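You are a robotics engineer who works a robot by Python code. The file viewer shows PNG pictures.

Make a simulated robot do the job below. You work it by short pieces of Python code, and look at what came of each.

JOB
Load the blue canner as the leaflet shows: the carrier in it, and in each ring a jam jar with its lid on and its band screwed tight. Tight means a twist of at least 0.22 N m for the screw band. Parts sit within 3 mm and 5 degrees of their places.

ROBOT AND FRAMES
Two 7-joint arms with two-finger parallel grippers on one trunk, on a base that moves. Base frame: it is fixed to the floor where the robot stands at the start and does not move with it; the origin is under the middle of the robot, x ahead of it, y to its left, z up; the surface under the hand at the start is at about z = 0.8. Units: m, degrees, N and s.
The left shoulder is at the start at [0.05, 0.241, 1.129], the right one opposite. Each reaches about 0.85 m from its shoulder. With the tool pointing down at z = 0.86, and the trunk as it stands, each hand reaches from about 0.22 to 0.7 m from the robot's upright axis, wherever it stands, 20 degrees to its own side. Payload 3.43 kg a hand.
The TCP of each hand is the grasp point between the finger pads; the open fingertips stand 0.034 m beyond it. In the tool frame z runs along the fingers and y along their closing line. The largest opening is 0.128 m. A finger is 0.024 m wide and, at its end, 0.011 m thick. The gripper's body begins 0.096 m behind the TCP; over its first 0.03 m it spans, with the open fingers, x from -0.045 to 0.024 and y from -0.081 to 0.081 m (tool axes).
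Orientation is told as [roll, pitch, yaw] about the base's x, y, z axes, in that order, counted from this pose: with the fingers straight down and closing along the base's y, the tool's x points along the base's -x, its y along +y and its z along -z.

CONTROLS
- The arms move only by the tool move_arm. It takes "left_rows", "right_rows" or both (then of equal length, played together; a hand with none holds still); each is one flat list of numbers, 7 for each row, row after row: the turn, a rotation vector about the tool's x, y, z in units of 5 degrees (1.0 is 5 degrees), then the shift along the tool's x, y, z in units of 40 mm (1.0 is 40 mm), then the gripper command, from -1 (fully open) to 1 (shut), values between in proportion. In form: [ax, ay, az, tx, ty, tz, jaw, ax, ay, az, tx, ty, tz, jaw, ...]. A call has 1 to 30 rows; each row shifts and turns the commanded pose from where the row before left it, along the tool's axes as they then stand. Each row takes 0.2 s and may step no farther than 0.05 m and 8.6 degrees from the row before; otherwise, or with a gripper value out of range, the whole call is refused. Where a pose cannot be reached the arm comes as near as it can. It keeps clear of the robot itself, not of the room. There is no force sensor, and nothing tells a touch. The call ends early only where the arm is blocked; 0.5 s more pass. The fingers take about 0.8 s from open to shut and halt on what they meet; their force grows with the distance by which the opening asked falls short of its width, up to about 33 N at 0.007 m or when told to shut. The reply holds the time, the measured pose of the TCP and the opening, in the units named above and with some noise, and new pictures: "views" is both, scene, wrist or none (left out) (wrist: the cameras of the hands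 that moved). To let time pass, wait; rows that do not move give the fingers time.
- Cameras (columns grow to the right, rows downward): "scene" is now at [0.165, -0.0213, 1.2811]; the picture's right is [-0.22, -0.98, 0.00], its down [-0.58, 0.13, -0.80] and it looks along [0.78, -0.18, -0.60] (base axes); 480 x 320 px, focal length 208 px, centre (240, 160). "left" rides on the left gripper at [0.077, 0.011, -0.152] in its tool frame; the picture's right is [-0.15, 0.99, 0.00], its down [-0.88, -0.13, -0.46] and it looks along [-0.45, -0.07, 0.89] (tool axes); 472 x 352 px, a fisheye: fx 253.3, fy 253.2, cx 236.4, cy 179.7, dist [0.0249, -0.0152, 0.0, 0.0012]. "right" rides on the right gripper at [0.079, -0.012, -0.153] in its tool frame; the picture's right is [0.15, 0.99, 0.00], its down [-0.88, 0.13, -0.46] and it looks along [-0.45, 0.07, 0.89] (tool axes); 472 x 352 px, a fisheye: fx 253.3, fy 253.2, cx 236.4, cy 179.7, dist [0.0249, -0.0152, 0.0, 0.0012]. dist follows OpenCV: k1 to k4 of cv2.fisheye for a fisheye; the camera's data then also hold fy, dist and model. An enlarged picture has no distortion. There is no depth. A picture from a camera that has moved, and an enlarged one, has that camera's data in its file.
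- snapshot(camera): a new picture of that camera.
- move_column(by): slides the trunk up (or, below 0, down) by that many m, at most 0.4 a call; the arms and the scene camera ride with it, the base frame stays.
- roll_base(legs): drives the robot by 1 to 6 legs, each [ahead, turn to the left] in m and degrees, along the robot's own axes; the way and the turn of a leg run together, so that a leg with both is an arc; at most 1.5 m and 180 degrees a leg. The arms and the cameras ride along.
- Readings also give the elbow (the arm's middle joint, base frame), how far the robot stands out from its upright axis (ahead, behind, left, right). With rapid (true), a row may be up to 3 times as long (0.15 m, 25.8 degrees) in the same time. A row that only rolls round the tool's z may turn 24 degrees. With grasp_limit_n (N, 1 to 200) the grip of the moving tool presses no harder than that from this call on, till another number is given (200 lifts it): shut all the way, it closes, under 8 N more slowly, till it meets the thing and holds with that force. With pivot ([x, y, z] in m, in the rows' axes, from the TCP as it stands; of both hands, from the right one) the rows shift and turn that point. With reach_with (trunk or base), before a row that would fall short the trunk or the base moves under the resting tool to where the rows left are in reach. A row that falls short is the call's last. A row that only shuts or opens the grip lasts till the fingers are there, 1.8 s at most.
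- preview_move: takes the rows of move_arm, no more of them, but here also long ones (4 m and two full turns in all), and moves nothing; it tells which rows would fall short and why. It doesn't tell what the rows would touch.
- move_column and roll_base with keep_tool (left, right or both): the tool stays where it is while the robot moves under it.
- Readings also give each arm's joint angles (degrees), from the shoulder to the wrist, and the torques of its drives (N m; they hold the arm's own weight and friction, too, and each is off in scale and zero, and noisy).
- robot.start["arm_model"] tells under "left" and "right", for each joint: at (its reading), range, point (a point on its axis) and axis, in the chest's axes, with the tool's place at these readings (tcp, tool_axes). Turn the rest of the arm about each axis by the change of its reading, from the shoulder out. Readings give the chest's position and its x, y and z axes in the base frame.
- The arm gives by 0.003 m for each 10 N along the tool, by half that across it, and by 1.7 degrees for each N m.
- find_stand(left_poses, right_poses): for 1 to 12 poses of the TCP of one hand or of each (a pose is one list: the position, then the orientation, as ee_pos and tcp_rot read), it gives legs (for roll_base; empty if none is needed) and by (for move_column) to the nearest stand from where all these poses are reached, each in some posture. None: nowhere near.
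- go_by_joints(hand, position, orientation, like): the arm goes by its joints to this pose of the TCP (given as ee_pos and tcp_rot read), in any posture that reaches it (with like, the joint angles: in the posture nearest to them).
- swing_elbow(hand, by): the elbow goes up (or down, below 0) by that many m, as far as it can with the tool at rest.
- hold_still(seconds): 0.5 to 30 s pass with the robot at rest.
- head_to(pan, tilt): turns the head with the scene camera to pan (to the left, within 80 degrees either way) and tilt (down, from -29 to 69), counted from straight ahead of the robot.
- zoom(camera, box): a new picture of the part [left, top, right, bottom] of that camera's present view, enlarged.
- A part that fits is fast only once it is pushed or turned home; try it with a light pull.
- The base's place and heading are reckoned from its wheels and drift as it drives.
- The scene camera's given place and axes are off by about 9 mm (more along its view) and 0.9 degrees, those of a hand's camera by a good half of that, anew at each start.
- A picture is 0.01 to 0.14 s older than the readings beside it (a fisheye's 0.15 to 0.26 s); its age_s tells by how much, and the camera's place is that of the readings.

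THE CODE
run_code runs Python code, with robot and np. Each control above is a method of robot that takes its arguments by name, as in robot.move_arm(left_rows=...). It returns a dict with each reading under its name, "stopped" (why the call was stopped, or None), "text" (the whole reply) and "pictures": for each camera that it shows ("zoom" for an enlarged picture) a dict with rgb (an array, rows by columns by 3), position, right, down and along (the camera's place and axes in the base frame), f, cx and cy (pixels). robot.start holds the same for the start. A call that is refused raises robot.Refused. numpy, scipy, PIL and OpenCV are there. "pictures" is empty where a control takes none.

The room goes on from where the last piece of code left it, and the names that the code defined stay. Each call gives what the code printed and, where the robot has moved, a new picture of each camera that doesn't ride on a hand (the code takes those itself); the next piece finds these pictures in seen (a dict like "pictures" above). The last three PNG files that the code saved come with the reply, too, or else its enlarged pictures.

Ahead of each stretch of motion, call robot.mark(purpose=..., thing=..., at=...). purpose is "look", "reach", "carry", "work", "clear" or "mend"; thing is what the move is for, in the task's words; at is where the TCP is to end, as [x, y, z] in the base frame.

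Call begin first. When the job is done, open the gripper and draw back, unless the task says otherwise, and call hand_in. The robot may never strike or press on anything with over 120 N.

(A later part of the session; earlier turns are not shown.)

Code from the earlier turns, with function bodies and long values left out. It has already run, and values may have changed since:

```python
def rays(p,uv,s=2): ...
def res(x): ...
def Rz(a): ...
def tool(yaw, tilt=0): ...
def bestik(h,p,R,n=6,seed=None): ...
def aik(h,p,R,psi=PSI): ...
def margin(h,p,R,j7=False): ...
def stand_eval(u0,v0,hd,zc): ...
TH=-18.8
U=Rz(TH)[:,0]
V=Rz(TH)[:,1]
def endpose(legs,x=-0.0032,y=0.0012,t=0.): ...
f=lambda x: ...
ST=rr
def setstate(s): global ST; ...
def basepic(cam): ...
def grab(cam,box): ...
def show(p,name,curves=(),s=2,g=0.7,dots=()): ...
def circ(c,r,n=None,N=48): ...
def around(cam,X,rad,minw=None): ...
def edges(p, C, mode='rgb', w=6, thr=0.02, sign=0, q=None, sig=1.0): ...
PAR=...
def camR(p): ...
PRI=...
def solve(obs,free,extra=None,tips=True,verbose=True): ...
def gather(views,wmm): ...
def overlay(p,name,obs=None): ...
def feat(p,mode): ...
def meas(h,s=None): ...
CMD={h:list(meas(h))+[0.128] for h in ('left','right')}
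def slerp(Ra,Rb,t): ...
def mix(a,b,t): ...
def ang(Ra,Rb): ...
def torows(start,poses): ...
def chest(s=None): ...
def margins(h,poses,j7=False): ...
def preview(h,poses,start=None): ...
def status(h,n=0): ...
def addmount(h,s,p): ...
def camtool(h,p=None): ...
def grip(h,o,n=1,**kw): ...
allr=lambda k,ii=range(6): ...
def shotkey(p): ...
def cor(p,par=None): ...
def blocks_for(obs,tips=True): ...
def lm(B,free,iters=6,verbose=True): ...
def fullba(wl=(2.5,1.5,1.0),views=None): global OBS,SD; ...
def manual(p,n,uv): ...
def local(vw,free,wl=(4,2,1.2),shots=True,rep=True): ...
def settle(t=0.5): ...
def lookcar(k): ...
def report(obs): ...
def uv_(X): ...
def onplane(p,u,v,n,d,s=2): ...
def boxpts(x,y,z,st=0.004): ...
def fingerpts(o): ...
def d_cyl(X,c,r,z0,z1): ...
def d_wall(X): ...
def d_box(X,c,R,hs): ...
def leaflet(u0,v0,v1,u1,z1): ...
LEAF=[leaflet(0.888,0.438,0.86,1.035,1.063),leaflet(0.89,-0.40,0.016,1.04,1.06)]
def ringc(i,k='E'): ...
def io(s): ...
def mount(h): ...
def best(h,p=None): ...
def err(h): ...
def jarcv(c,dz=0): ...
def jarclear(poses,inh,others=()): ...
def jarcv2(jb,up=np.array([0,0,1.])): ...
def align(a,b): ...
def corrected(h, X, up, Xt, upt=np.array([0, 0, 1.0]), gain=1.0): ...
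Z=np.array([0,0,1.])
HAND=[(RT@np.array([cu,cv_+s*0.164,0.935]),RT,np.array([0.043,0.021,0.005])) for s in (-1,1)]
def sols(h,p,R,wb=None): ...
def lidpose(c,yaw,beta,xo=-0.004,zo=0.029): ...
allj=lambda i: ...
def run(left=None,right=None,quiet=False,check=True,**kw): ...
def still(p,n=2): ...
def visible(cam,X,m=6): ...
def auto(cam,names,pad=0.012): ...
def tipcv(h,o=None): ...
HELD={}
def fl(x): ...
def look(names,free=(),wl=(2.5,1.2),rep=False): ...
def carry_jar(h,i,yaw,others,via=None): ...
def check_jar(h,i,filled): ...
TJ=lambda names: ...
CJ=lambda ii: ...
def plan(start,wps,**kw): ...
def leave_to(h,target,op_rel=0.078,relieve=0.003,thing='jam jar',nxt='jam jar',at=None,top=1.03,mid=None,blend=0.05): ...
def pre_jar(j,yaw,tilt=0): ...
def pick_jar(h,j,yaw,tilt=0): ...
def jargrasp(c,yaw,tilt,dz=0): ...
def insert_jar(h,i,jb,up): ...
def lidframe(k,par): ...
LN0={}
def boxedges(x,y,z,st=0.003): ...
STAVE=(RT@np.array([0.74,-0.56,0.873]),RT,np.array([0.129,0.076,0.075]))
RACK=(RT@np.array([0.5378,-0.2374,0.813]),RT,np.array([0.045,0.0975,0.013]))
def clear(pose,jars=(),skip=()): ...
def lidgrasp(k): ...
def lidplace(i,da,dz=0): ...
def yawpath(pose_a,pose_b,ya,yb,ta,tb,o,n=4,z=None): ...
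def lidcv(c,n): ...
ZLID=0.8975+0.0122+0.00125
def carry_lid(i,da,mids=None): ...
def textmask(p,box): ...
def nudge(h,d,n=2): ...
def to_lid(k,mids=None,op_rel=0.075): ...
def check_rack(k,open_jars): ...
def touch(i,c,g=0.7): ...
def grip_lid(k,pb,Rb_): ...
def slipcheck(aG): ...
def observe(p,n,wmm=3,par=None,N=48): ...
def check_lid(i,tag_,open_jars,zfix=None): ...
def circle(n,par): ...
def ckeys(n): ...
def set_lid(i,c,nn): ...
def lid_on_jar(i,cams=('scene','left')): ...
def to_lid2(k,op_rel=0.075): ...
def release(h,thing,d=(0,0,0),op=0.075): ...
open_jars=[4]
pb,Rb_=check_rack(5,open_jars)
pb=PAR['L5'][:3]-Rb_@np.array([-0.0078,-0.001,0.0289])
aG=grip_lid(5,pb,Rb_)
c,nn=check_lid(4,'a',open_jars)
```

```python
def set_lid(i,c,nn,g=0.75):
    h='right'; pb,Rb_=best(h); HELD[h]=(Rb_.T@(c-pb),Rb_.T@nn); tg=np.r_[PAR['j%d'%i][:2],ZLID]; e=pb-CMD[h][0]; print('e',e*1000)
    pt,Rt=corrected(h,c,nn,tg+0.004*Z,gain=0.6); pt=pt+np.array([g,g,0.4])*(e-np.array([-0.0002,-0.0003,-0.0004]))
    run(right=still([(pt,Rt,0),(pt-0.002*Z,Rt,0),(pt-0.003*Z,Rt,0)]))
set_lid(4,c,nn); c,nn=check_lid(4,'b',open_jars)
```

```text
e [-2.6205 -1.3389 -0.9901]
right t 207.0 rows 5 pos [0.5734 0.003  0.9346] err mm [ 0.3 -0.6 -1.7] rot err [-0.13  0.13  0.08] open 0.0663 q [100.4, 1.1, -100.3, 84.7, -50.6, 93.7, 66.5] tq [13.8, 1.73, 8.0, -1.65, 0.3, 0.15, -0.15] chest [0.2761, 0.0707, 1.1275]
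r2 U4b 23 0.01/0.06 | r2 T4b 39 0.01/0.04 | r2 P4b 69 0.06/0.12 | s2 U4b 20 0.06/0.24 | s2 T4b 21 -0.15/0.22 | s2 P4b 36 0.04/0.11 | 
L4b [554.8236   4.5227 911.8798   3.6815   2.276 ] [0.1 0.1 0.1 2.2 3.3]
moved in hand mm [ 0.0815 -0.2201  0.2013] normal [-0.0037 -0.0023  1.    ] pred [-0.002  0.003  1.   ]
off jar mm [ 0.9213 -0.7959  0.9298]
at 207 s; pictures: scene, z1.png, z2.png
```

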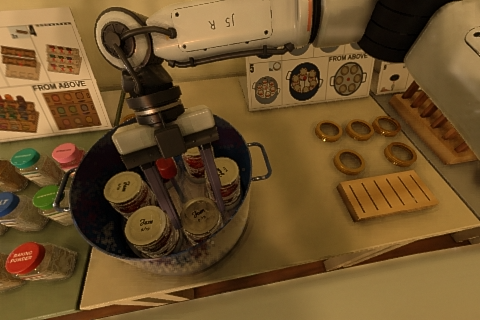

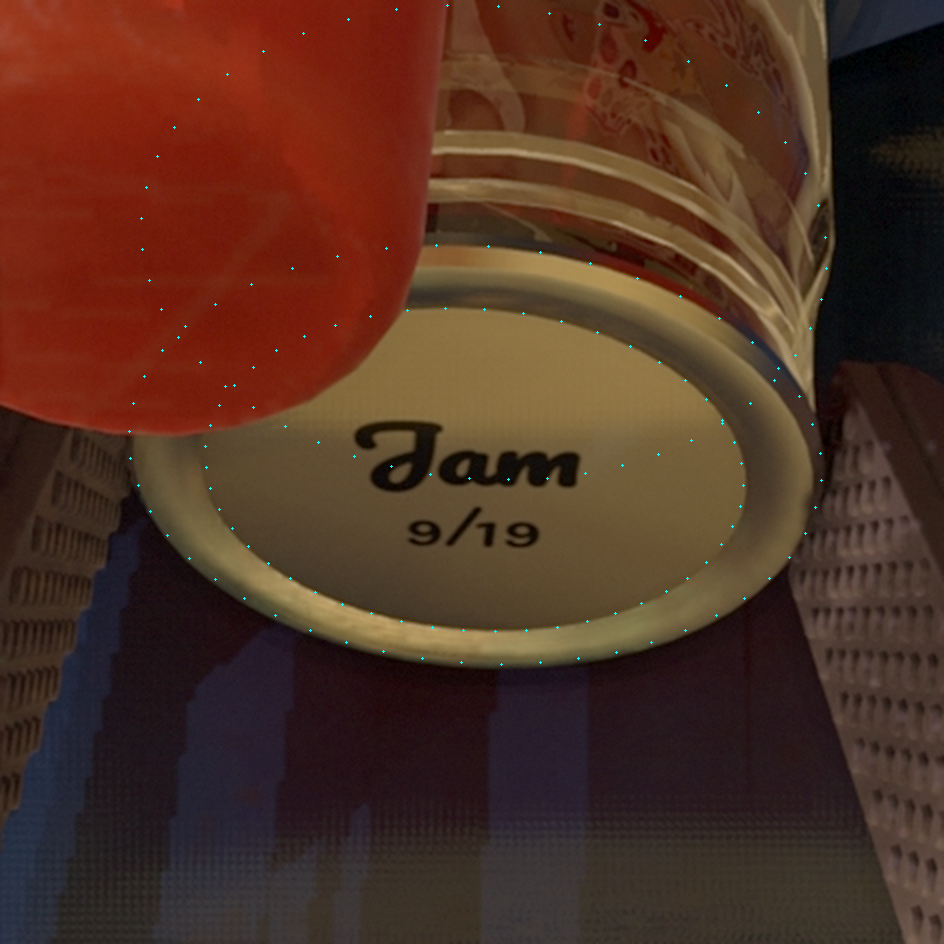

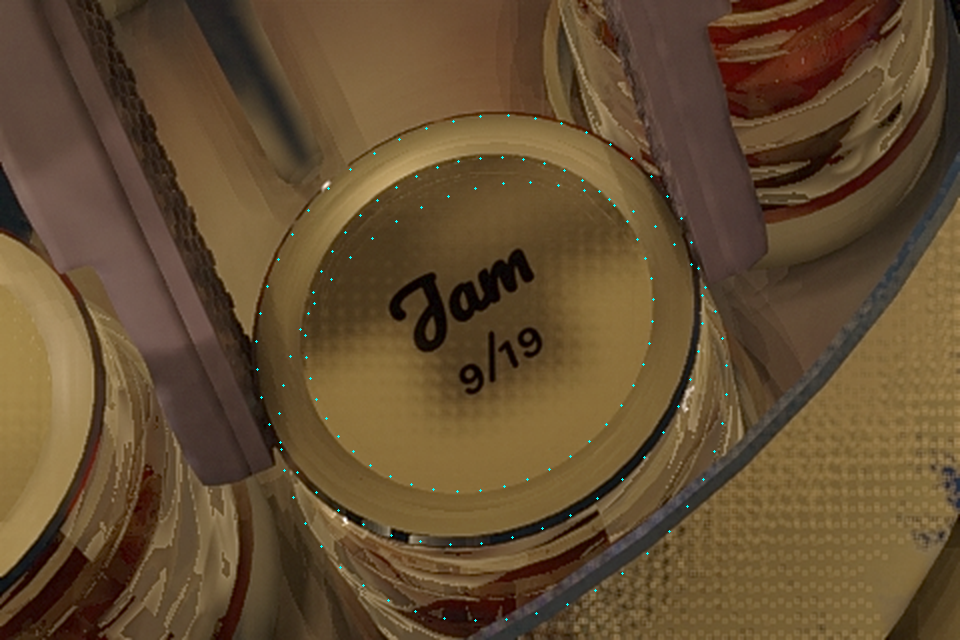

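```python
s=robot.snapshot(camera='scene'); print(s.keys()); print(s['text'][:600])
print(ST.keys())
```

```text
dict_keys(['stopped', 'text', 'taken', 'pictures'])
taken
dict_keys(['stopped', 'text', 'time_s', 'left_ee_pos', 'left_tcp_rot', 'left_opening', 'left_joint angles', 'left_joint torques', 'left_elbow', 'right_ee_pos', 'right_tcp_rot', 'right_opening', 'right_joint angles', 'right_joint torques', 'right_elbow', "right joints allow a turn about the tool's z of", 'trunk travel left (down, up)', 'robot x, y, heading', 'stands out', 'chest position', 'chest axes', 'head pan, tilt', 'pictures'])
at 207 s; pictures: none, as the robot has not moved
```

```python
print(ST["right joints allow a turn about the tool's z of"])
RA=lambda i:np.degrees(PAR['carF'][2])+60*i
for i in [4,1]:
    for d in range(-60,61,10):
        p=np.r_[ringc(i,'F')[:2],0.934]
        print(i,d,[clear((p,tool(RA(i)+d),o),jars=allj(i)) for o in (0.073,0.081)])
```

```text
[130.0, -250.0]
4 -60 [{'wall': -2, 'knob': 26, 'j1': 11}, {'wall': -2, 'knob': 24, 'j1': 8}]
4 -50 [{'wall': -1, 'knob': 34, 'j1': 7}, {'wall': -2, 'knob': 33, 'j1': 4}]
4 -40 [{'wall': 2, 'j0': 38, 'j1': 7}, {'wall': -1, 'j0': 39, 'j1': 3}]
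4 -30 [{'wall': 7, 'j0': 31, 'j1': 8}, {'wall': 4, 'j0': 31, 'j1': 4}]
4 -20 [{'wall': 12, 'j0': 23, 'j1': 7}, {'wall': 9, 'j0': 23, 'j1': 3}]
4 -10 [{'wall': 19, 'j0': 16, 'j1': 7}, {'wall': 16, 'j0': 15, 'j1': 4}]
4 0 [{'wall': 26, 'j0': 11, 'j1': 11}, {'wall': 24, 'j0': 8, 'j1': 8}]
4 10 [{'wall': 20, 'j0': 7, 'j1': 16}, {'wall': 17, 'j0': 4, 'j1': 15}]
4 20 [{'wall': 13, 'j0': 7, 'j1': 23}, {'wall': 10, 'j0': 3, 'j1': 23}]
4 30 [{'wall': 7, 'j0': 8, 'j1': 31}, {'wall': 4, 'j0': 4, 'j1': 31}]
4 40 [{'wall': 3, 'j0': 7, 'j1': 38}, {'wall': -1, 'j0': 3, 'j1': 39}]
4 50 [{'wall': -1, 'knob': 35, 'j0': 7}, {'wall': -1, 'knob': 34, 'j0': 4}]
4 60 [{'wall': -2, 'knob': 27, 'j0': 11}, {'wall': -2, 'knob': 25, 'j0': 8}]
1 -60 [{'wall': -2, 'knob': 27, 'j1': 11}, {'wall': -2, 'knob': 25, 'j1': 8}]
1 -50 [{'wall': -1, 'knob': 35, 'j1': 7}, {'wall': -2, 'knob': 34, 'j1': 4}]
1 -40 [{'wall': 3, 'j0': 38, 'j1': 7}, {'wall': -1, 'j0': 39, 'j1': 3}]
1 -30 [{'wall': 7, 'j0': 31, 'j1': 8}, {'wall': 4, 'j0': 31, 'j1': 4}]
1 -20 [{'wall': 13, 'j0': 23, 'j1': 7}, {'wall': 10, 'j0': 23, 'j1': 3}]
1 -10 [{'wall': 19, 'j0': 16, 'j1': 7}, {'wall': 17, 'j0': 15, 'j1': 4}]
1 0 [{'wall': 26, 'j0': 11, 'j1': 11}, {'wall': 24, 'j0': 8, 'j1': 8}]
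1 10 [{'wall': 19, 'j0': 7, 'j1': 16}, {'wall': 16, 'j0': 4, 'j1': 15}]
1 20 [{'wall': 12, 'j0': 7, 'j1': 23}, {'wall': 9, 'j0': 3, 'j1': 23}]
1 30 [{'wall': 7, 'j0': 8, 'j1': 31}, {'wall': 4, 'j0': 4, 'j1': 31}]
1 40 [{'wall': 2, 'j0': 7, 'j1': 38}, {'wall': -1, 'j0': 3, 'j1': 39}]
1 50 [{'wall': -1, 'knob': 34, 'j0': 7}, {'wall': -2, 'knob': 33, 'j0': 4}]
1 60 [{'wall': -2, 'knob': 26, 'j0': 11}, {'wall': -2, 'knob': 24, 'j0': 8}]
at 207 s; pictures: none, as the robot has not moved
```

```python
BL=[1,2,3,4,5]
for k in BL+[6]: print(k,'uv',np.round([PAR['b%d'%k][:2]@U[:2],PAR['b%d'%k][:2]@V[:2]],3))
print('RACK',RACK,'STAVE',STAVE,'LEAF',LEAF)
def bandobs(k,left): return [np.r_[PAR['b%d'%j][:2],0.817] for j in left if j!=k]
for k in BL:
    out=[]
    for y in range(-180,61,20):
        p=np.r_[PAR['b%d'%k][:2],0.8375]; R=tool(TH+y)
        d=clear((p,R,0.088),jars=bandobs(k,BL),skip=('table',)); s=sols('right',p,R,1)
        out.append('%d:%d/%s'%(y,min(list(d.values())+[40]),s[0] if s else None))
    print(k,' '.join(out))
for i,y0 in [(0,-29),(1,31),(1,-149),(5,-89),(4,-149),(4,31),(3,-29),(3,-209)]:
    p=np.r_[ringc(i,'F')[:2],0.934]
    print(i,y0,[ (sols('right',p,tool(TH+y0+d),1) or [None])[0] for d in (32,0,-32)],[clear((p,tool(TH+y0+d),0.079)) for d in (32,-32)])
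```

```text
1 uv [ 0.643 -0.352]
2 uv [ 0.643 -0.202]
3 uv [ 0.758 -0.195]
4 uv [ 0.747 -0.289]
5 uv [ 0.747 -0.376]
6 uv [0.889 0.374]
RACK (array([ 0.4326, -0.398 ,  0.813 ]), array([[ 0.9466,  0.3223,  0.    ],
       [-0.3223,  0.9466,  0.    ],
       [ 0.    ,  0.    ,  1.    ]]), array([0.045 , 0.0975, 0.013 ])) STAVE (array([ 0.5201, -0.7686,  0.873 ]), array([[ 0.9466,  0.3223,  0.    ],
       [-0.3223,  0.9466,  0.    ],
       [ 0.    ,  0.    ,  1.    ]]), array([0.129, 0.076, 0.075])) LEAF [(array([1.1194, 0.3045, 0.9315]), array([[ 0.4619,  0.3223, -0.8263],
       [-0.1572,  0.9466,  0.2813],
       [ 0.8729,  0.    ,  0.4879]]), array([0.1506, 0.211 , 0.003 ])), (array([ 0.8516, -0.4927,  0.93  ]), array([[ 0.4731,  0.3223, -0.82  ],
       [-0.161 ,  0.9466,  0.2791],
       [ 0.8662,  0.    ,  0.4997]]), array([0.1501, 0.208 , 0.003 ]))]
1 -180:40/34 -160:28/34 -140:12/34 -120:5/34 -100:5/34 -80:15/34 -60:27/34 -40:27/34 -20:38/23 0:40/22 20:28/22 40:12/22 60:5/34
2 -180:40/32 -160:28/32 -140:13/32 -120:5/32 -100:4/32 -80:4/32 -60:5/32 -40:13/32 -20:28/32 0:40/31 20:28/11 40:13/4 60:5/15
3 -180:1/37 -160:5/37 -140:21/37 -120:28/37 -100:21/37 -80:21/37 -60:25/37 -40:9/37 -20:1/37 0:1/21 20:5/8 40:21/8 60:28/24
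4 -180:-5/36 -160:-5/36 -140:9/36 -120:27/36 -100:40/36 -80:28/36 -60:26/36 -40:9/36 -20:-4/27 0:-5/16 20:-5/16 40:9/18 60:27/36
5 -180:-5/37 -160:-5/37 -140:9/37 -120:14/37 -100:14/37 -80:15/37 -60:27/37 -40:9/30 -20:-4/28 0:-5/28 20:-5/28 40:9/33 60:14/37
0 -29 [29, 29, 29] [{'wall': 2}, {'wall': 3}]
1 31 [4, 11, 11] [{'wall': 3}, {'wall': 4}]
1 -149 [11, 11, 11] [{'wall': 3}, {'wall': 4}]
5 -89 [35, 35, 35] [{'wall': 3, 'handle': 7}, {'wall': 3, 'handle': 9}]
4 -149 [28, 28, 28] [{'wall': 4}, {'wall': 4}]
4 31 [28, 28, 28] [{'wall': 4}, {'wall': 4}]
3 -29 [13, 13, 13] [{'wall': 4}, {'wall': 5}]
3 -209 [13, 13, 11] [{'wall': 4}, {'wall': 5}]
at 207 s; pictures: none, as the robot has not moved
```

```python
old={k:PAR['b%d'%k].copy() for k in BL}
vw=auto('scene','b1 b2 b3 b4 b5 can'); ob=gather(vw,2.5); report(ob)
show(around('scene',np.r_[PAR['b4'][:2],0.81]+[-0.03,0.02,0],0.13),'z1.png',[circ(*circle('b%d'%k,PAR)) for k in BL])
h='right'; c0,R0_,o=CMD[h]; c1=c0+np.array([-0.0005,0.0005,-0.0005])
ZB=0.8375
def to_band_path(h,start,k,yaw,left,top=1.05,op=0.088,hover=0.004,zmid=1.01,mids=None):
    c0,R0_,o=start; g=np.r_[PAR['b%d'%k][:2],ZB]; Rg=tool(TH+yaw)
    wps=[(np.r_[c0[:2],top],R0_,o,0.04)]+(mids or [])+[(np.r_[g[:2],zmid],Rg,op,0.08),(g+0.04*Z,Rg,op,0.02),(g+hover*Z,Rg,op,0,0.55)]
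    p=plan(start,wps,vend=0.15)
    cl=[min(list(clear(x,jars=bandobs(k,left),skip=('table',)).values())+[99]) for x in p]; print(len(p),cl)
    return p,g
p,g=to_band_path(h,(c1,R0_,0.075),2,-15,BL,top=1.06); print(preview(h,p))
```

```text
s2 b1 36 0.17/0.24 | s2 b2 48 -0.03/0.22 | s2 b3 47 -0.21/0.27 | s2 b4 41 -0.05/0.24 | s2 b5 36 0.28/0.45 | s2 can 73 0.11/0.82 | 
29 [23, 23, 99, 99, 99, 99, 99, 99, 99, 99, 99, 99, 99, 99, 99, 99, 99, 99, 99, 99, 99, 99, 99, 99, 99, 99, 38, 34, 34]
every row is in reach
at 207 s; pictures: scene, z1.png
```

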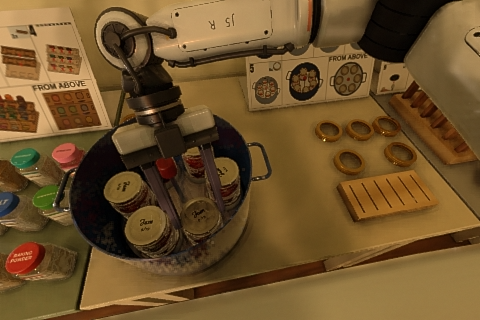

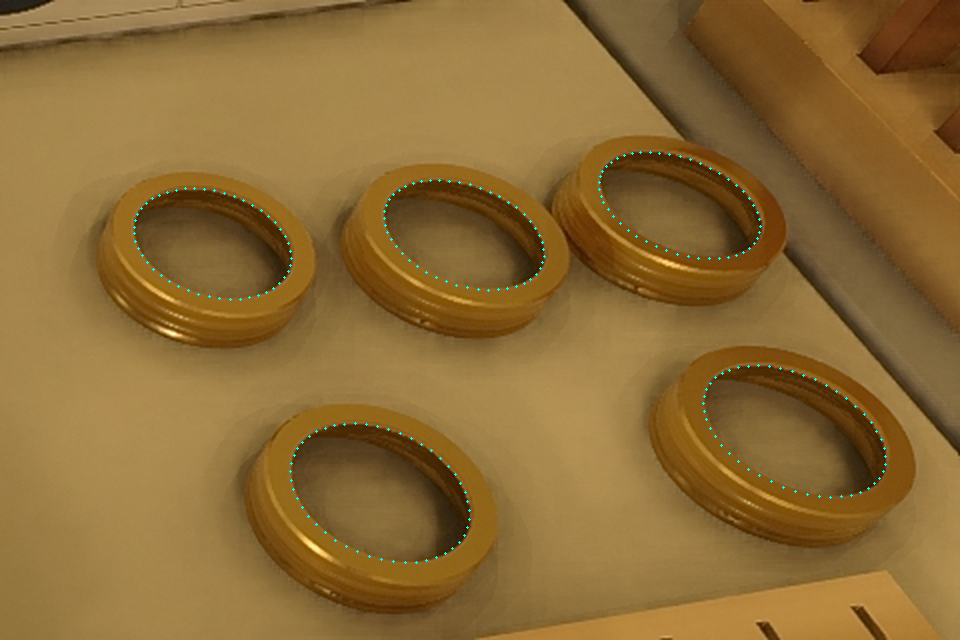

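```python
release('right','lid',(-0.0005,0.0005,-0.0005)); settle(0.5); assert ST['right_opening']>0.074
p,g=to_band_path('right',CMD['right'],2,-15,BL,top=1.06)
robot.mark(purpose='reach',thing='screw band',at=fl(g))
run(right=still(p))
open_jars=[]
look({'right':'b1 b2 b3 b4 b5','scene':'b1 b3 b4 b5 can T0z T1z T2z T3z T5z','left':'can T0z T1z T2z T3z T5z'},rep=True)
pb,Rb_=best('right'); print('band in hand',Rb_.T@(np.r_[PAR['b2'][:2],0.817]-pb),'err',err('right')[0]*1000)
lid_on_jar(4)
c=np.r_[PAR['b2'][:2],0.817]
cv=[circ(c,0.0279),circ(c,0.0365),circ(c-0.017*Z,0.0365)]
show(around('right',c,0.055),'z2.png',cv); show(around('scene',c+0.03*Z,0.08),'z3.png',cv+tipcv('right'))
```

```text
29 [23, 23, 99, 99, 99, 99, 99, 99, 99, 99, 99, 99, 99, 99, 99, 99, 99, 99, 99, 99, 99, 99, 99, 99, 99, 99, 38, 34, 34]
right t 215.7 rows 31 pos [ 0.543  -0.3982  0.8413] err mm [-1.1  0.1 -0.2] rot err [ 0.08 -0.06 -0.3 ] open 0.0883 q [99.9, 71.2, -111.1, 111.5, -91.2, 77.9, -125.3] tq [9.31, -1.71, 7.65, 0.3, 0.01, 0.01, -0.16] chest [0.2762, 0.0708, 1.1271]
r2 b1 48 -0.18/0.26 | r2 b2 46 0.17/0.25 | s2 b1 39 -0.43/0.43 | s2 b3 47 0.34/0.39 | s2 b4 8 0.03/0.07 | s2 can 76 0.03/0.46 | s2 T0z 39 0.01/0.14 | s2 T1z 38 0.01/0.16 | s2 T2z 38 0.13/0.23 | s2 T3z 40 -0.33/0.34 | s2 T5z 39 -0.26/0.26 | l2 can 38 0.01/0.39 | l2 T1z 39 -0.12/0.26 | l2 T2z 20 -0.14/0.27 | l2 T3z 38 -0.06/0.08 | 
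band in hand [-0.0004 -0.0013  0.0257] err [0.3837 1.167  1.2235]
s2 U4z 27 -0.07/0.27 | s2 T4z 41 -0.26/0.26 | s2 P4z 58 0.24/0.24 | l2 U4z 18 0.07/0.07 | l2 T4z 22 -0.10/0.21 | l2 P4z 37 -0.07/0.11 | 
L4z [553.8999   5.5938 910.5252  -1.5146 -10.4944] [0.1 0.1 0.1 5.9 6. ]
lid 4 off jar mm [-0.0023  0.2752 -0.4248] [0.0015 0.0105 0.9999]
at 216 s; pictures: scene, z1.png, z2.png, z3.png
```

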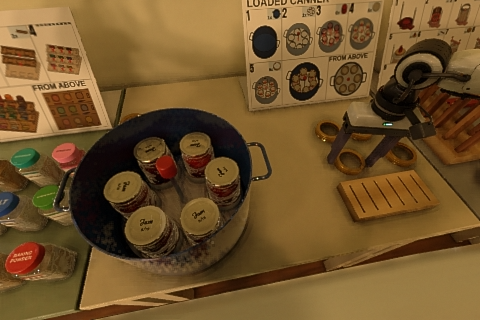

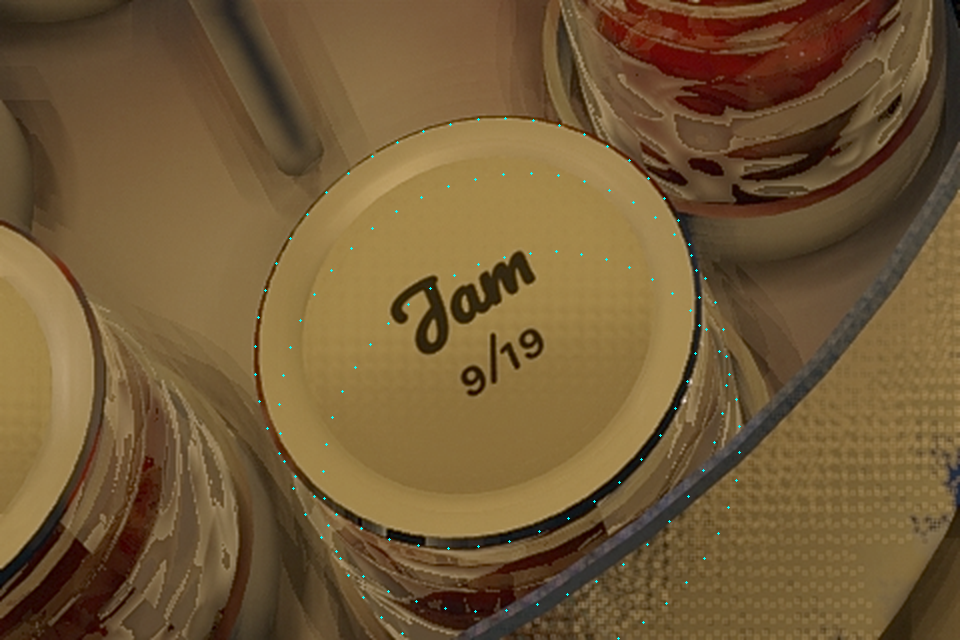

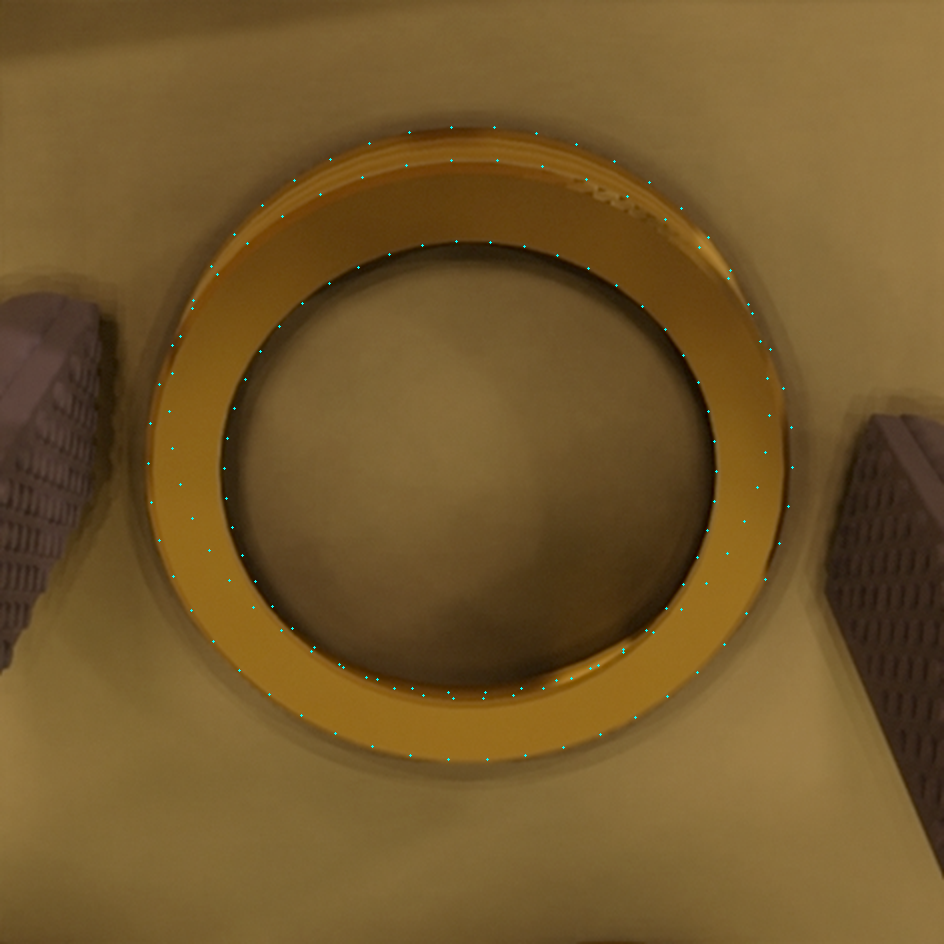

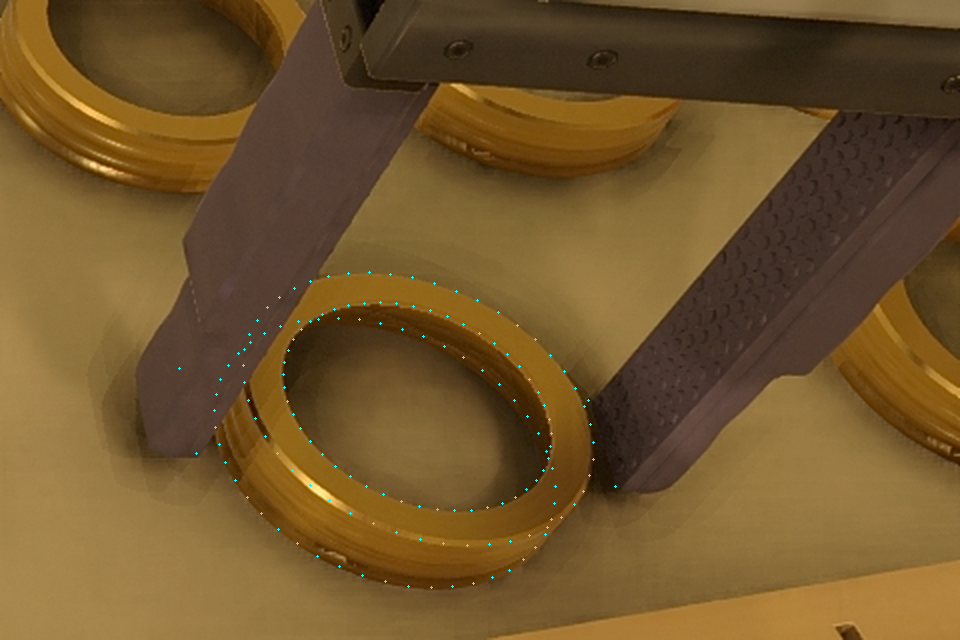

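```python
BTOP=0.0205
def grip_band(h,k,pb,Rb_):
    c=np.r_[PAR['b%d'%k][:2],0.817]; c0,R,o=CMD[h]; d=c-(pb+Rb_@np.array([0,0,BTOP])); print('move mm',d*1000)
    run(**{h:[(c0+0.6*d,R,o),(c0+d,R,o),(c0+d,R,0.0)]},grasp_limit_n=200)
    settle(0.5); print('opening',ST[h+'_opening'])
grip_band('right',2,pb,Rb_)
look({'right':'b1 b2 b3 b4 b5','scene':'b1 b2 b3 b4 b5 can T0z T1z T2z T3z T5z'},free=['b2'],rep=True)
pb,Rb_=best('right'); c=np.r_[PAR['b2'][:2],0.817]; print('band in hand',Rb_.T@(c-pb),Rb_.T@Z,'err',err('right')[0]*1000)
cv=[circ(c,0.0279),circ(c,0.0365),circ(c-0.017*Z,0.0365)]
aB=around('right',c,0.055); show(aB,'z2.png',cv); show(around('scene',c+0.03*Z,0.08),'z3.png',cv+tipcv('right'))
print(PAR['pg'],PAR['rl'],PAR['bnd'])
```

```text
move mm [-0.4143 -1.2371 -5.2236]
right t 217.5 rows 3 pos [ 0.5434 -0.3985  0.8361] err mm [-0.3  1.1 -0.2] rot err [ 0.11 -0.19 -0.1 ] open 0.0717 q [99.2, 71.2, -111.2, 111.1, -91.7, 77.1, -125.7] tq [9.87, -2.02, 7.72, -0.3, 0.02, 0.06, -0.21] chest [0.2762, 0.0708, 1.1271]
opening 0.0717
r2 b1 48 -0.15/0.27 | r2 b2 46 0.14/0.15 | s2 b1 48 -0.32/0.41 | s2 b2 39 -0.11/0.23 | s2 b3 48 0.37/0.37 | s2 can 75 0.04/0.46 | s2 T0z 39 0.08/0.15 | s2 T1z 38 0.01/0.13 | s2 T2z 38 0.12/0.23 | s2 T3z 40 -0.36/0.39 | s2 T5z 39 -0.19/0.19 | 
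b2 [ 543.6332 -398.6659] [0.2 0.2]
band in hand [ 0.0008 -0.0007  0.0197] [-0.0005  0.0026 -1.    ] err [0.9321 1.0578 0.4436]
[0.0261 0.0005] [ 0.0335 -0.      0.0005] [0.817  0.0279]
at 218 s; pictures: scene, z2.png, z3.png
```

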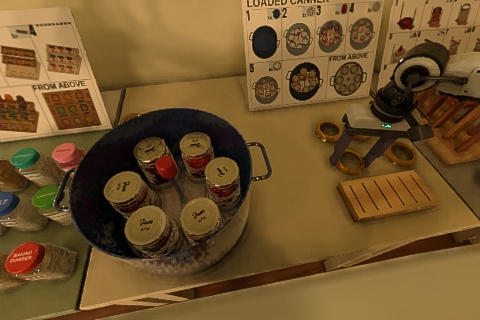

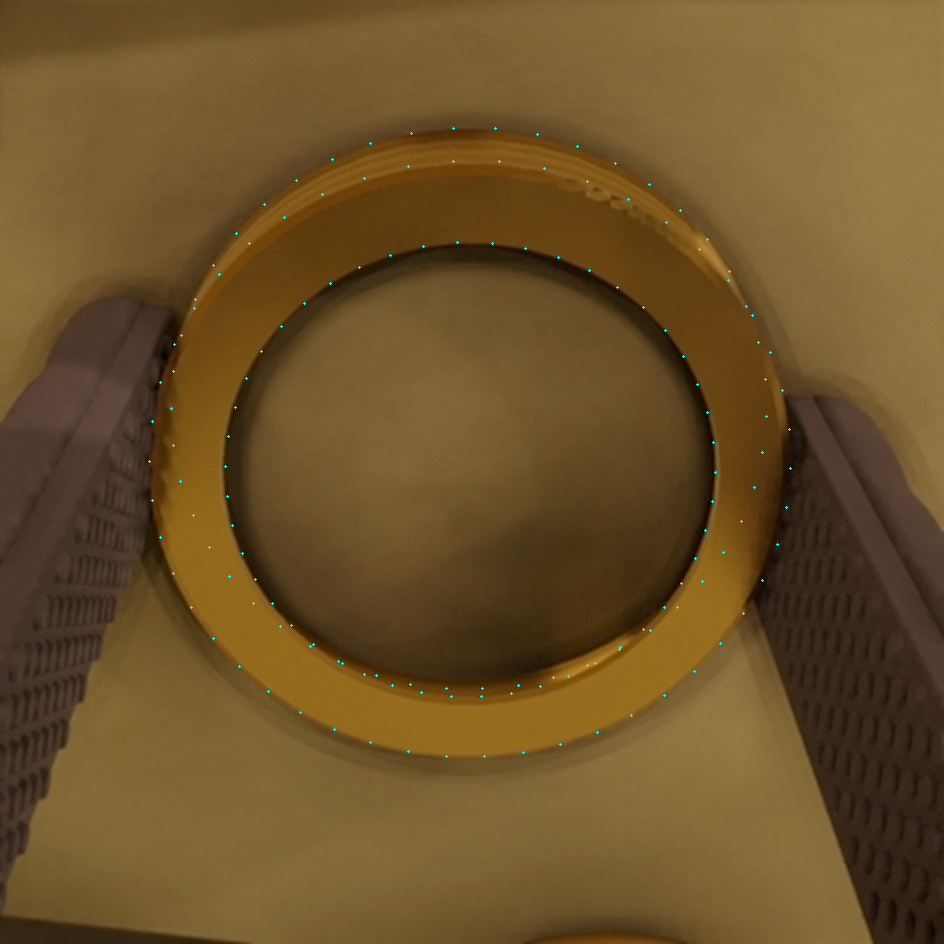

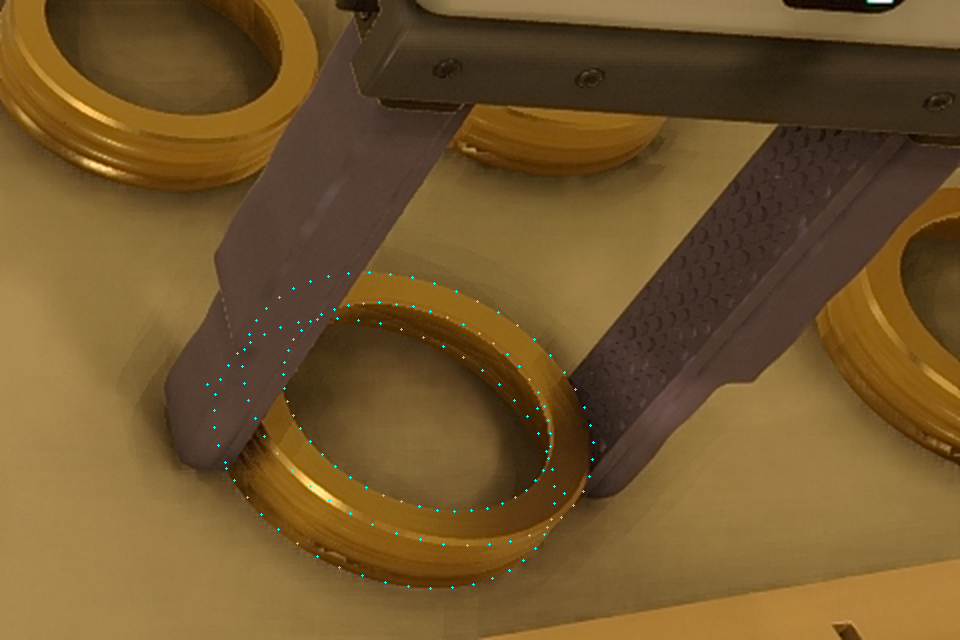

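```python
HELD['right']=(np.array([0.0006,-0.0006,0.0200]),Rb_.T@Z)
SW=32
def realj(i): return [np.r_[PAR['j%d'%k][:2],0.915 if k in BANDED else 0.912] for k in ((i+1)%6,(i-1)%6)]
BANDED=[]
def carry_band(h,i,yaw,k,left,mids=None,hov=0.005,dxy=(0,0),top=1.045):
    inh,inup=HELD[h]; c0,R0_=CMD[h][:2]; R=tool(yaw)
    t=np.r_[PAR['j%d'%i][:2]+dxy,0.912+hov+0.017]-R@inh
    wps=[(c0+0.025*Z,R0_,0,0.01,0.6),(np.r_[c0[:2],1.02],R0_,0,0.09)]+(mids or [])+[(np.r_[t[:2],top],R,0,0.035),(t,R,0,0,0.75)]
    p=plan(CMD[h],wps,acc=0.25,vend=0.12); cl=[]
    for q,Q,o in p:
        X=circ(q+Q@inh-0.017*Z,0.0365); d=clear((q,Q,0.072),jars=bandobs(k,left)+realj(i),skip=('table',))
        cl.append(int(min([1000*d_wall(X),1000*d_cyl(X,PAR['can'],0.015,0.8,0.97),1000*min(d_box(X,*b) for b in HAND)]+list(d.values()))))
    print(len(p),cl); assert min(cl)>3
    robot.mark(purpose='carry',thing='screw band',at=fl(t-(hov+0.012)*Z))
    run(**{h:still(p)})
carry_band('right',0,RA(0)+SW,2,BL)
def others(i): return ' '.join('T%dz'%k for k in range(6) if k!=i and k not in BANDED)
look({'right':'can '+others(0),'scene':'can '+others(0),'left':'can '+others(0)},rep=True)
pb,Rb_=best('right'); cb=pb+Rb_@HELD['right'][0]; nb=Rb_@HELD['right'][1]; cl_,nl=lidframe('L0z',PAR)
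print('band top',cb,nb,'vs jar mm',(cb[:2]-PAR['j0'][:2])*1000,'vs lid',(cb[:2]-cl_[:2])*1000,'err',err('right')[0]*1000)
def bandcv(c,n): return [circ(c,0.0283,n),circ(c,0.0365,n),circ(c-0.017*n,0.0365,n)]
cv=bandcv(cb,nb)+[circ(*circle('P0z',PAR)),circ(*circle('U0z',PAR))]
show(around('right',cb,0.055),'z1.png',cv); show(around('scene',cb-0.01*Z,0.06),'z2.png',cv); show(around('left',cb-0.01*Z,0.06),'z3.png',cv) if visible('left',cb) else None
```

```text
18 [36, 229, 218, 211, 197, 168, 133, 98, 69, 57, 40, 41, 44, 43, 20, 11, 6, 6]
right t 222.1 rows 20 pos [ 0.708  -0.0491  0.9544] err mm [-1.4 -1.8  0.4] rot err [ 0.    0.   -0.07] open 0.0717 q [107.2, 6.1, -100.6, 83.0, -71.8, 83.8, -108.6] tq [15.1, 2.67, 7.86, -2.6, 0.1, 0.09, -0.2] chest [0.2753, 0.0721, 1.1277]
r2 can 50 -0.47/0.51 | r2 T1z 36 0.09/0.15 | r2 T2z 38 0.04/0.17 | r2 T5z 51 -0.36/0.38 | s2 can 64 0.05/0.50 | s2 T1z 38 0.10/0.17 | s2 T2z 38 0.13/0.25 | s2 T3z 40 -0.31/0.34 | s2 T4z 41 -0.27/0.33 | s2 T5z 38 -0.18/0.19 | l2 can 40 0.15/0.37 | l2 T1z 38 -0.02/0.23 | l2 T2z 23 -0.11/0.27 | l2 T3z 38 -0.08/0.09 | l2 T4z 23 -0.06/0.29 | 
band top [ 0.708  -0.0478  0.9335] [0.0034 0.0011 1.    ] vs jar mm [-0.6905 -0.1532] vs lid [-0.0971  0.011 ] err [-0.6473 -0.1775 -0.518 ]
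at 222 s; pictures: scene, z1.png, z2.png
```

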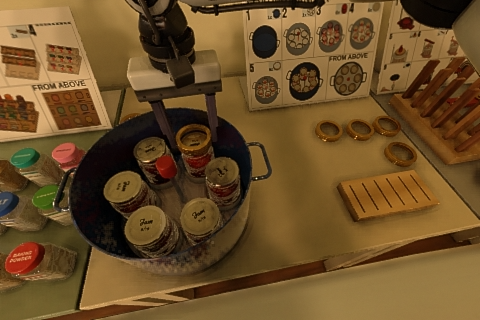

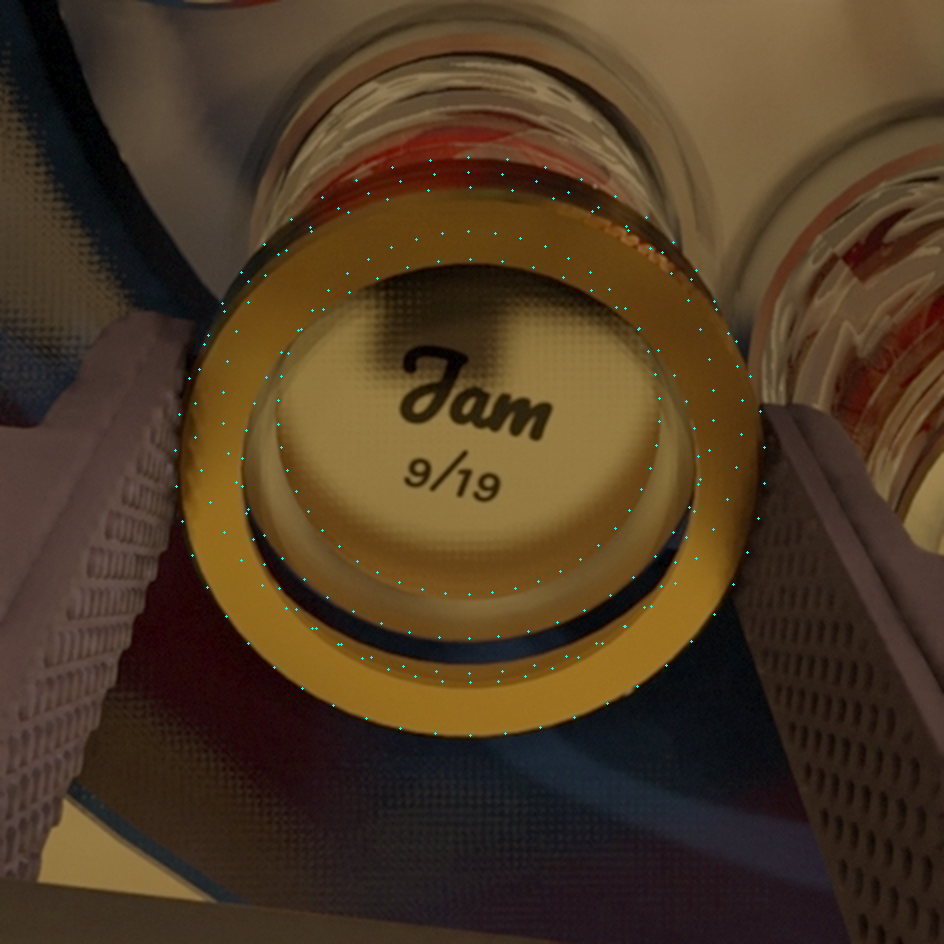

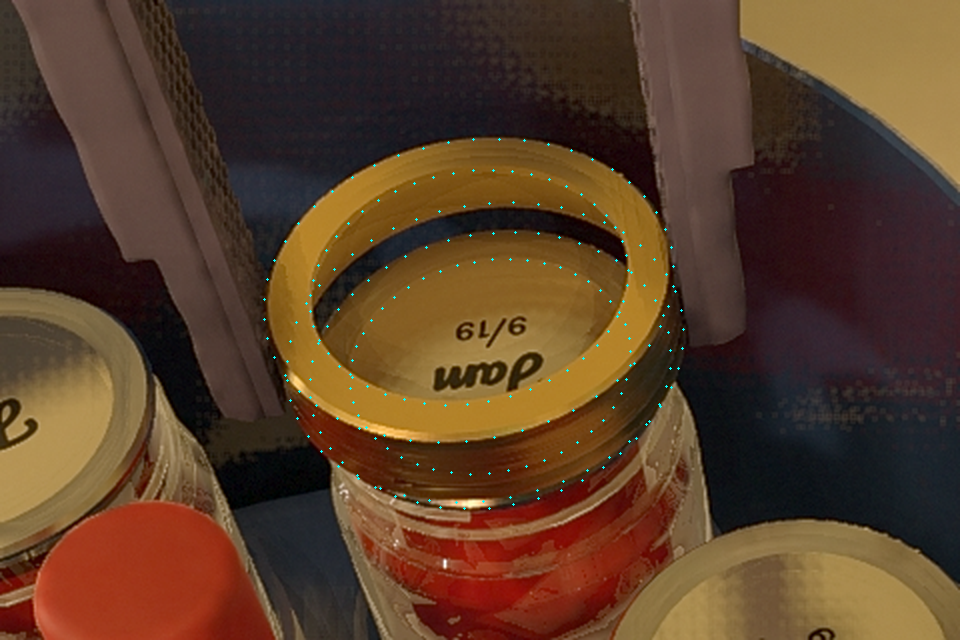

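```python
def check_band(h,i,pics=True,fitlid=True):
    cams=['scene','right','left']
    look({c_:'can '+others(i) for c_ in cams})
    pb,Rb_=best(h); cb=pb+Rb_@HELD[h][0]; nb=Rb_@HELD[h][1]; k='L%dz'%i; cl_,nl=lidframe(k,PAR)
    a=around(h,cb,0.055); b=around('scene',cb-0.01*Z,0.06)
    # the lid as the hand camera sees it
    PAR['L%dy'%i]=PAR[k].copy(); PAR['L%dy'%i][2:]=[ZLID-0.0004,0,0]; LN0['L%dy'%i]=Z.copy(); PRI['L%dy'%i]=(PAR['L%dy'%i].copy(),np.array([.002,.002,.0001,.002,.002]))
    if fitlid: local([(a,'P%dy'%i)],['L%dy'%i],wl=(1.2,0.7),shots=False,rep=True)
    cy=PAR['L%dy'%i][:3]
    print('band top',cb,nb,'vs jar mm',(cb[:2]-PAR['j%d'%i][:2])*1000,'vs lid',(cb[:2]-cl_[:2])*1000,'vs lid seen',(cb[:2]-cy[:2])*1000,'err',err(h)[0]*1000)
    cv=bandcv(cb,nb)+[circ(*circle('P%dy'%i,PAR))]
    if pics: show(a,'z1.png',cv); show(b,'z2.png',cv)
    return cb,nb,cy
nudge('right',[-0.0006,-0.0005,-0.0035],2)
cb,nb,cy=check_band('right',0)
```

```text
right t 222.8 rows 3 pos [ 0.7065 -0.049   0.9508] err mm [-2.3 -1.2  0.3] rot err [ 0.    0.   -0.07] open 0.0717 q [107.0, 6.1, -100.7, 83.3, -72.0, 83.5, -108.4] tq [14.58, 2.68, 7.72, -2.52, 0.06, -0.01, -0.16] chest [0.2753, 0.0721, 1.1277]
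r2 P0y 63 -0.01/0.20 | 
L0y [708.7627 -48.4777 910.5497  -0.2034   0.0457] [0.1 0.1 0.1 2.  2. ]
band top [ 0.7074 -0.0484  0.932 ] [-0.0008  0.0014  1.    ] vs jar mm [-1.2082 -0.7185] vs lid [-0.6147 -0.5544] vs lid seen [-1.3131  0.0734] err [-0.648  -0.24    1.5028]
at 223 s; pictures: scene, z1.png, z2.png
```

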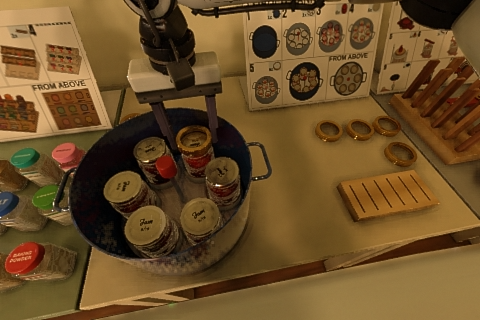

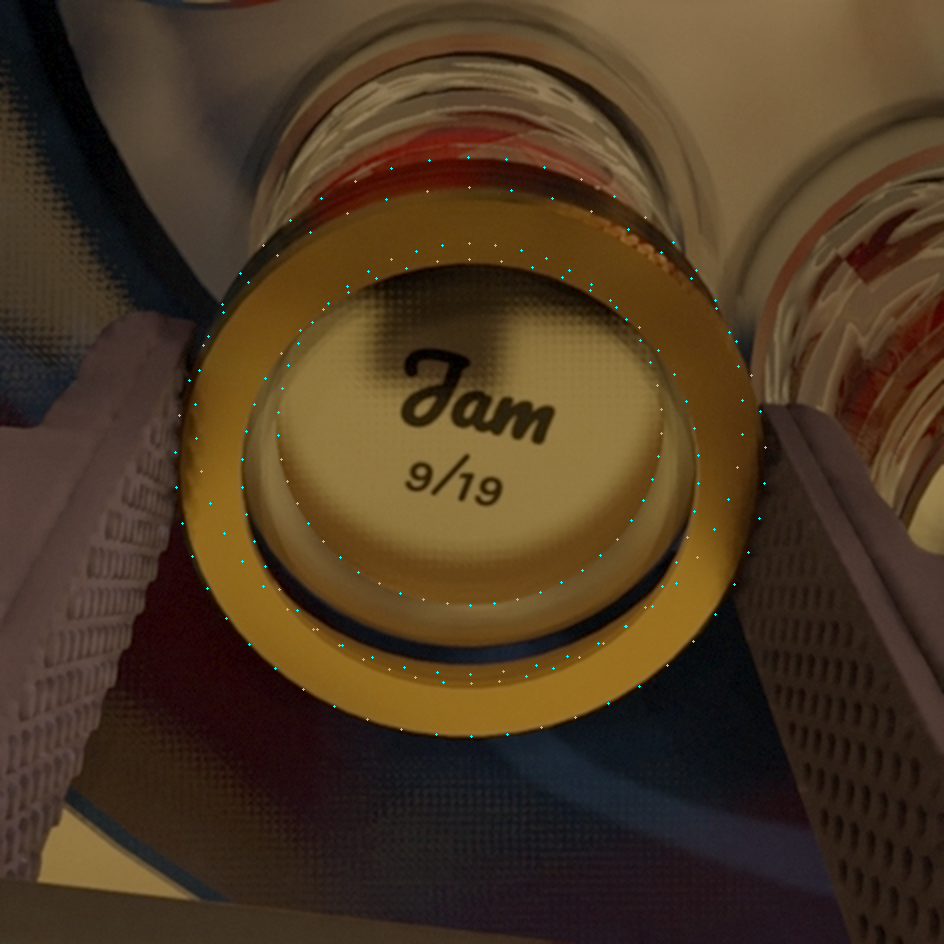

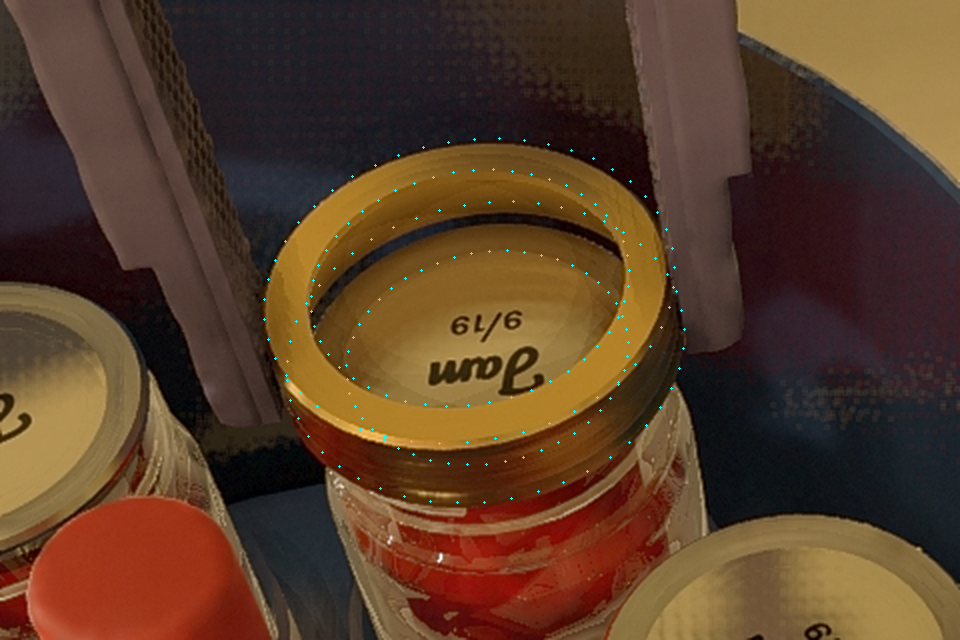

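```python
_circle6=circle; _obs6=observe; _ckeys6=ckeys
PAR['bg']=np.array([0.0282,0.0011,0.0365,0.0,0.0365,-0.017,0.035,-0.017]); PRI['bg']=(PAR['bg'].copy(),np.array([.0004,.0008,.0002,.0008,.0004,.0003,.0006,.0003]))
def circle(n,par):
    if n[0] in 'FOQH':
        c,nn=lidframe('L'+n[1:],par); j=2*'FOQH'.index(n[0]); return c+nn*par['bg'][j+1],par['bg'][j],nn
    return _circle6(n,par)
def ckeys(n): return ['L'+n[1:],'bg'] if n[0] in 'FOQH' else _ckeys6(n)
def observe(p,n,wmm=3,par=None,N=48):
    if n[0] in 'FOQH':
        par=par or PAR; cc=circle(n,par); q=cor(p,par); pxmm=p['f']/np.linalg.norm(cc[0]-q['position'])/1000
        uv=edges(p,circ(*cc,N=72),'rgb',w=max(1.5,wmm*pxmm),thr=0.02,sign=0,q=q)
        if len(uv):
            d=rays(q,uv); X=q['position']+d*(((cc[0]-q['position'])@cc[2])/(d@cc[2]))[:,None]
            nn=X-cc[0]; nn/=np.linalg.norm(nn,axis=1)[:,None]; vd=X-q['position']; vd/=np.linalg.norm(vd,axis=1)[:,None]; s=(nn*vd).sum(1)
            uv=uv[{'F':s<0.12,'O':s>0.05,'Q':s<-0.05,'H':s>0.38}[n[0]]]
        return uv
    return _obs6(p,n,wmm,par,N)
def newband(key,c,n=Z,sig=(.001,.001,.001,.01,.01)):
    k='L'+key; LN0[k]=Z.copy(); e1=np.cross(Z,[0,1.,0]); e2=np.cross(Z,e1); PAR[k]=np.r_[c,n@e1,n@e2]; PRI[k]=(PAR[k].copy(),np.array(sig)); return k
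bn=lambda key,w='FOQH':' '.join(x+key for x in w)
vw=[]; fr=['bg']
fr.append(newband('t2',np.r_[PAR['b2'][:2],0.817],sig=(.001,.001,.00005,.001,.001))); vw.append((aB,bn('t2','FOQ')))
for k in (1,3,4,5):
    fr.append(newband('t%d'%k,np.r_[PAR['b%d'%k][:2],0.817],sig=(.001,.001,.00005,.001,.001))); vw.append((around('scene',np.r_[PAR['b%d'%k][:2],0.81],0.05),bn('t%d'%k,'FOQ')))
fr.append(newband('B0',cb-0.001*Z,sig=(.001,.001,.001,.005,.005)))
a=around('right',cb,0.055); b=around('scene',cb-0.01*Z,0.06)
vw+=[(a,bn('B0')+' P0z'),(b,bn('B0')+' P0z')]+auto('right','can '+others(0))+auto('scene','can '+others(0))
ob=local(vw,fr,wl=(1.5,1.0,0.7),rep=True)
cb,nb=lidframe('LB0',PAR); print('band',cb,nb,'vs jar',(cb[:2]-PAR['j0'][:2])*1000,'vs lid',(cb[:2]-PAR['L0z'][:2])*1000)
pb,Rb_=best('right'); print('in hand',Rb_.T@(cb-pb),Rb_.T@nb,'err',err('right')[0]*1000)
cv=[circ(*circle(x+'B0',PAR)) for x in 'FOQH']+[circ(*circle('P0z',PAR))]
show(a,'z1.png',cv); show(b,'z2.png',cv)
```

```text
r2 Ft2 35 -0.01/0.04 | r2 Ot2 43 -0.05/0.11 | r2 Qt2 16 -0.05/0.25 | s2 Ft1 38 0.04/0.06 | s2 Ot1 36 0.05/0.13 | s2 Qt1 33 -0.05/0.05 | s2 Ft3 39 -0.03/0.04 | s2 Ot3 36 -0.03/0.10 | s2 Qt3 33 -0.10/0.10 | s2 Ft4 38 0.01/0.09 | s2 Ot4 35 0.04/0.10 | s2 Qt4 33 -0.03/0.05 | s2 Ft5 39 -0.00/0.06 | s2 Ot5 34 -0.06/0.16 | s2 Qt5 31 -0.11/0.16 | r2 FB0 35 0.01/0.19 | r2 OB0 44 0.07/0.11 | r2 QB0 20 0.02/0.06 | r2 HB0 19 0.05/0.05 | r2 P0z 64 0.02/0.21 | s2 FB0 38 0.00/0.17 | s2 OB0 36 -0.05/0.11 | s2 QB0 26 0.08/0.19 | s2 HB0 25 -0.20/0.21 | s2 P0z 38 0.33/0.37 | r2 can 43 -0.55/0.72 | r2 T1z 31 -0.07/0.16 | r2 T2z 37 0.13/0.29 | r2 T5z 71 -0.62/0.62 | s2 can 59 0.21/0.47 | s2 T1z 35 0.23/0.23 | s2 T2z 39 0.16/0.27 | s2 T3z 40 -0.29/0.30 | s2 T4z 41 -0.21/0.21 | s2 T5z 39 -0.04/0.14 | 
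bg [ 28.2049   0.4691  36.3613  -0.0042  36.7125 -16.8482  34.6954 -17.2061] [0.1 0.3 0.1 0.3 0.1 0.2 0.2 0.3]
Lt2 [ 544.1189 -398.688   816.9937   -0.0393   -0.0115] [0.5 0.5 0.  1.  1. ]
Lt1 [ 495.4484 -540.7391  817.0014   -0.0398   -0.0314] [0.3 0.4 0.  1.  1. ]
Lt3 [ 654.6555 -429.2597  816.9993   -0.0491    0.0325] [0.3 0.3 0.  1.  1. ]
Lt4 [ 613.7243 -513.9472  817.0001   -0.0344   -0.0219] [0.3 0.4 0.  1.  1. ]
Lt5 [ 586.0852 -597.564   817.0021   -0.0138    0.0319] [0.4 0.5 0.  1.  1. ]
LB0 [707.8481 -48.1351 930.7681   2.0044  -2.8191] [0.2 0.1 0.3 3.3 3.1]
band [ 0.7078 -0.0481  0.9308] [-0.002   0.0028  1.    ] vs jar [-0.8096 -0.4494] vs lid [-0.2161 -0.2852]
in hand [ 0.0001 -0.0006  0.0207] [ 0.0018  0.0039 -1.    ] err [-0.7246  0.1474  1.0012]
at 223 s; pictures: z1.png, z2.png
```

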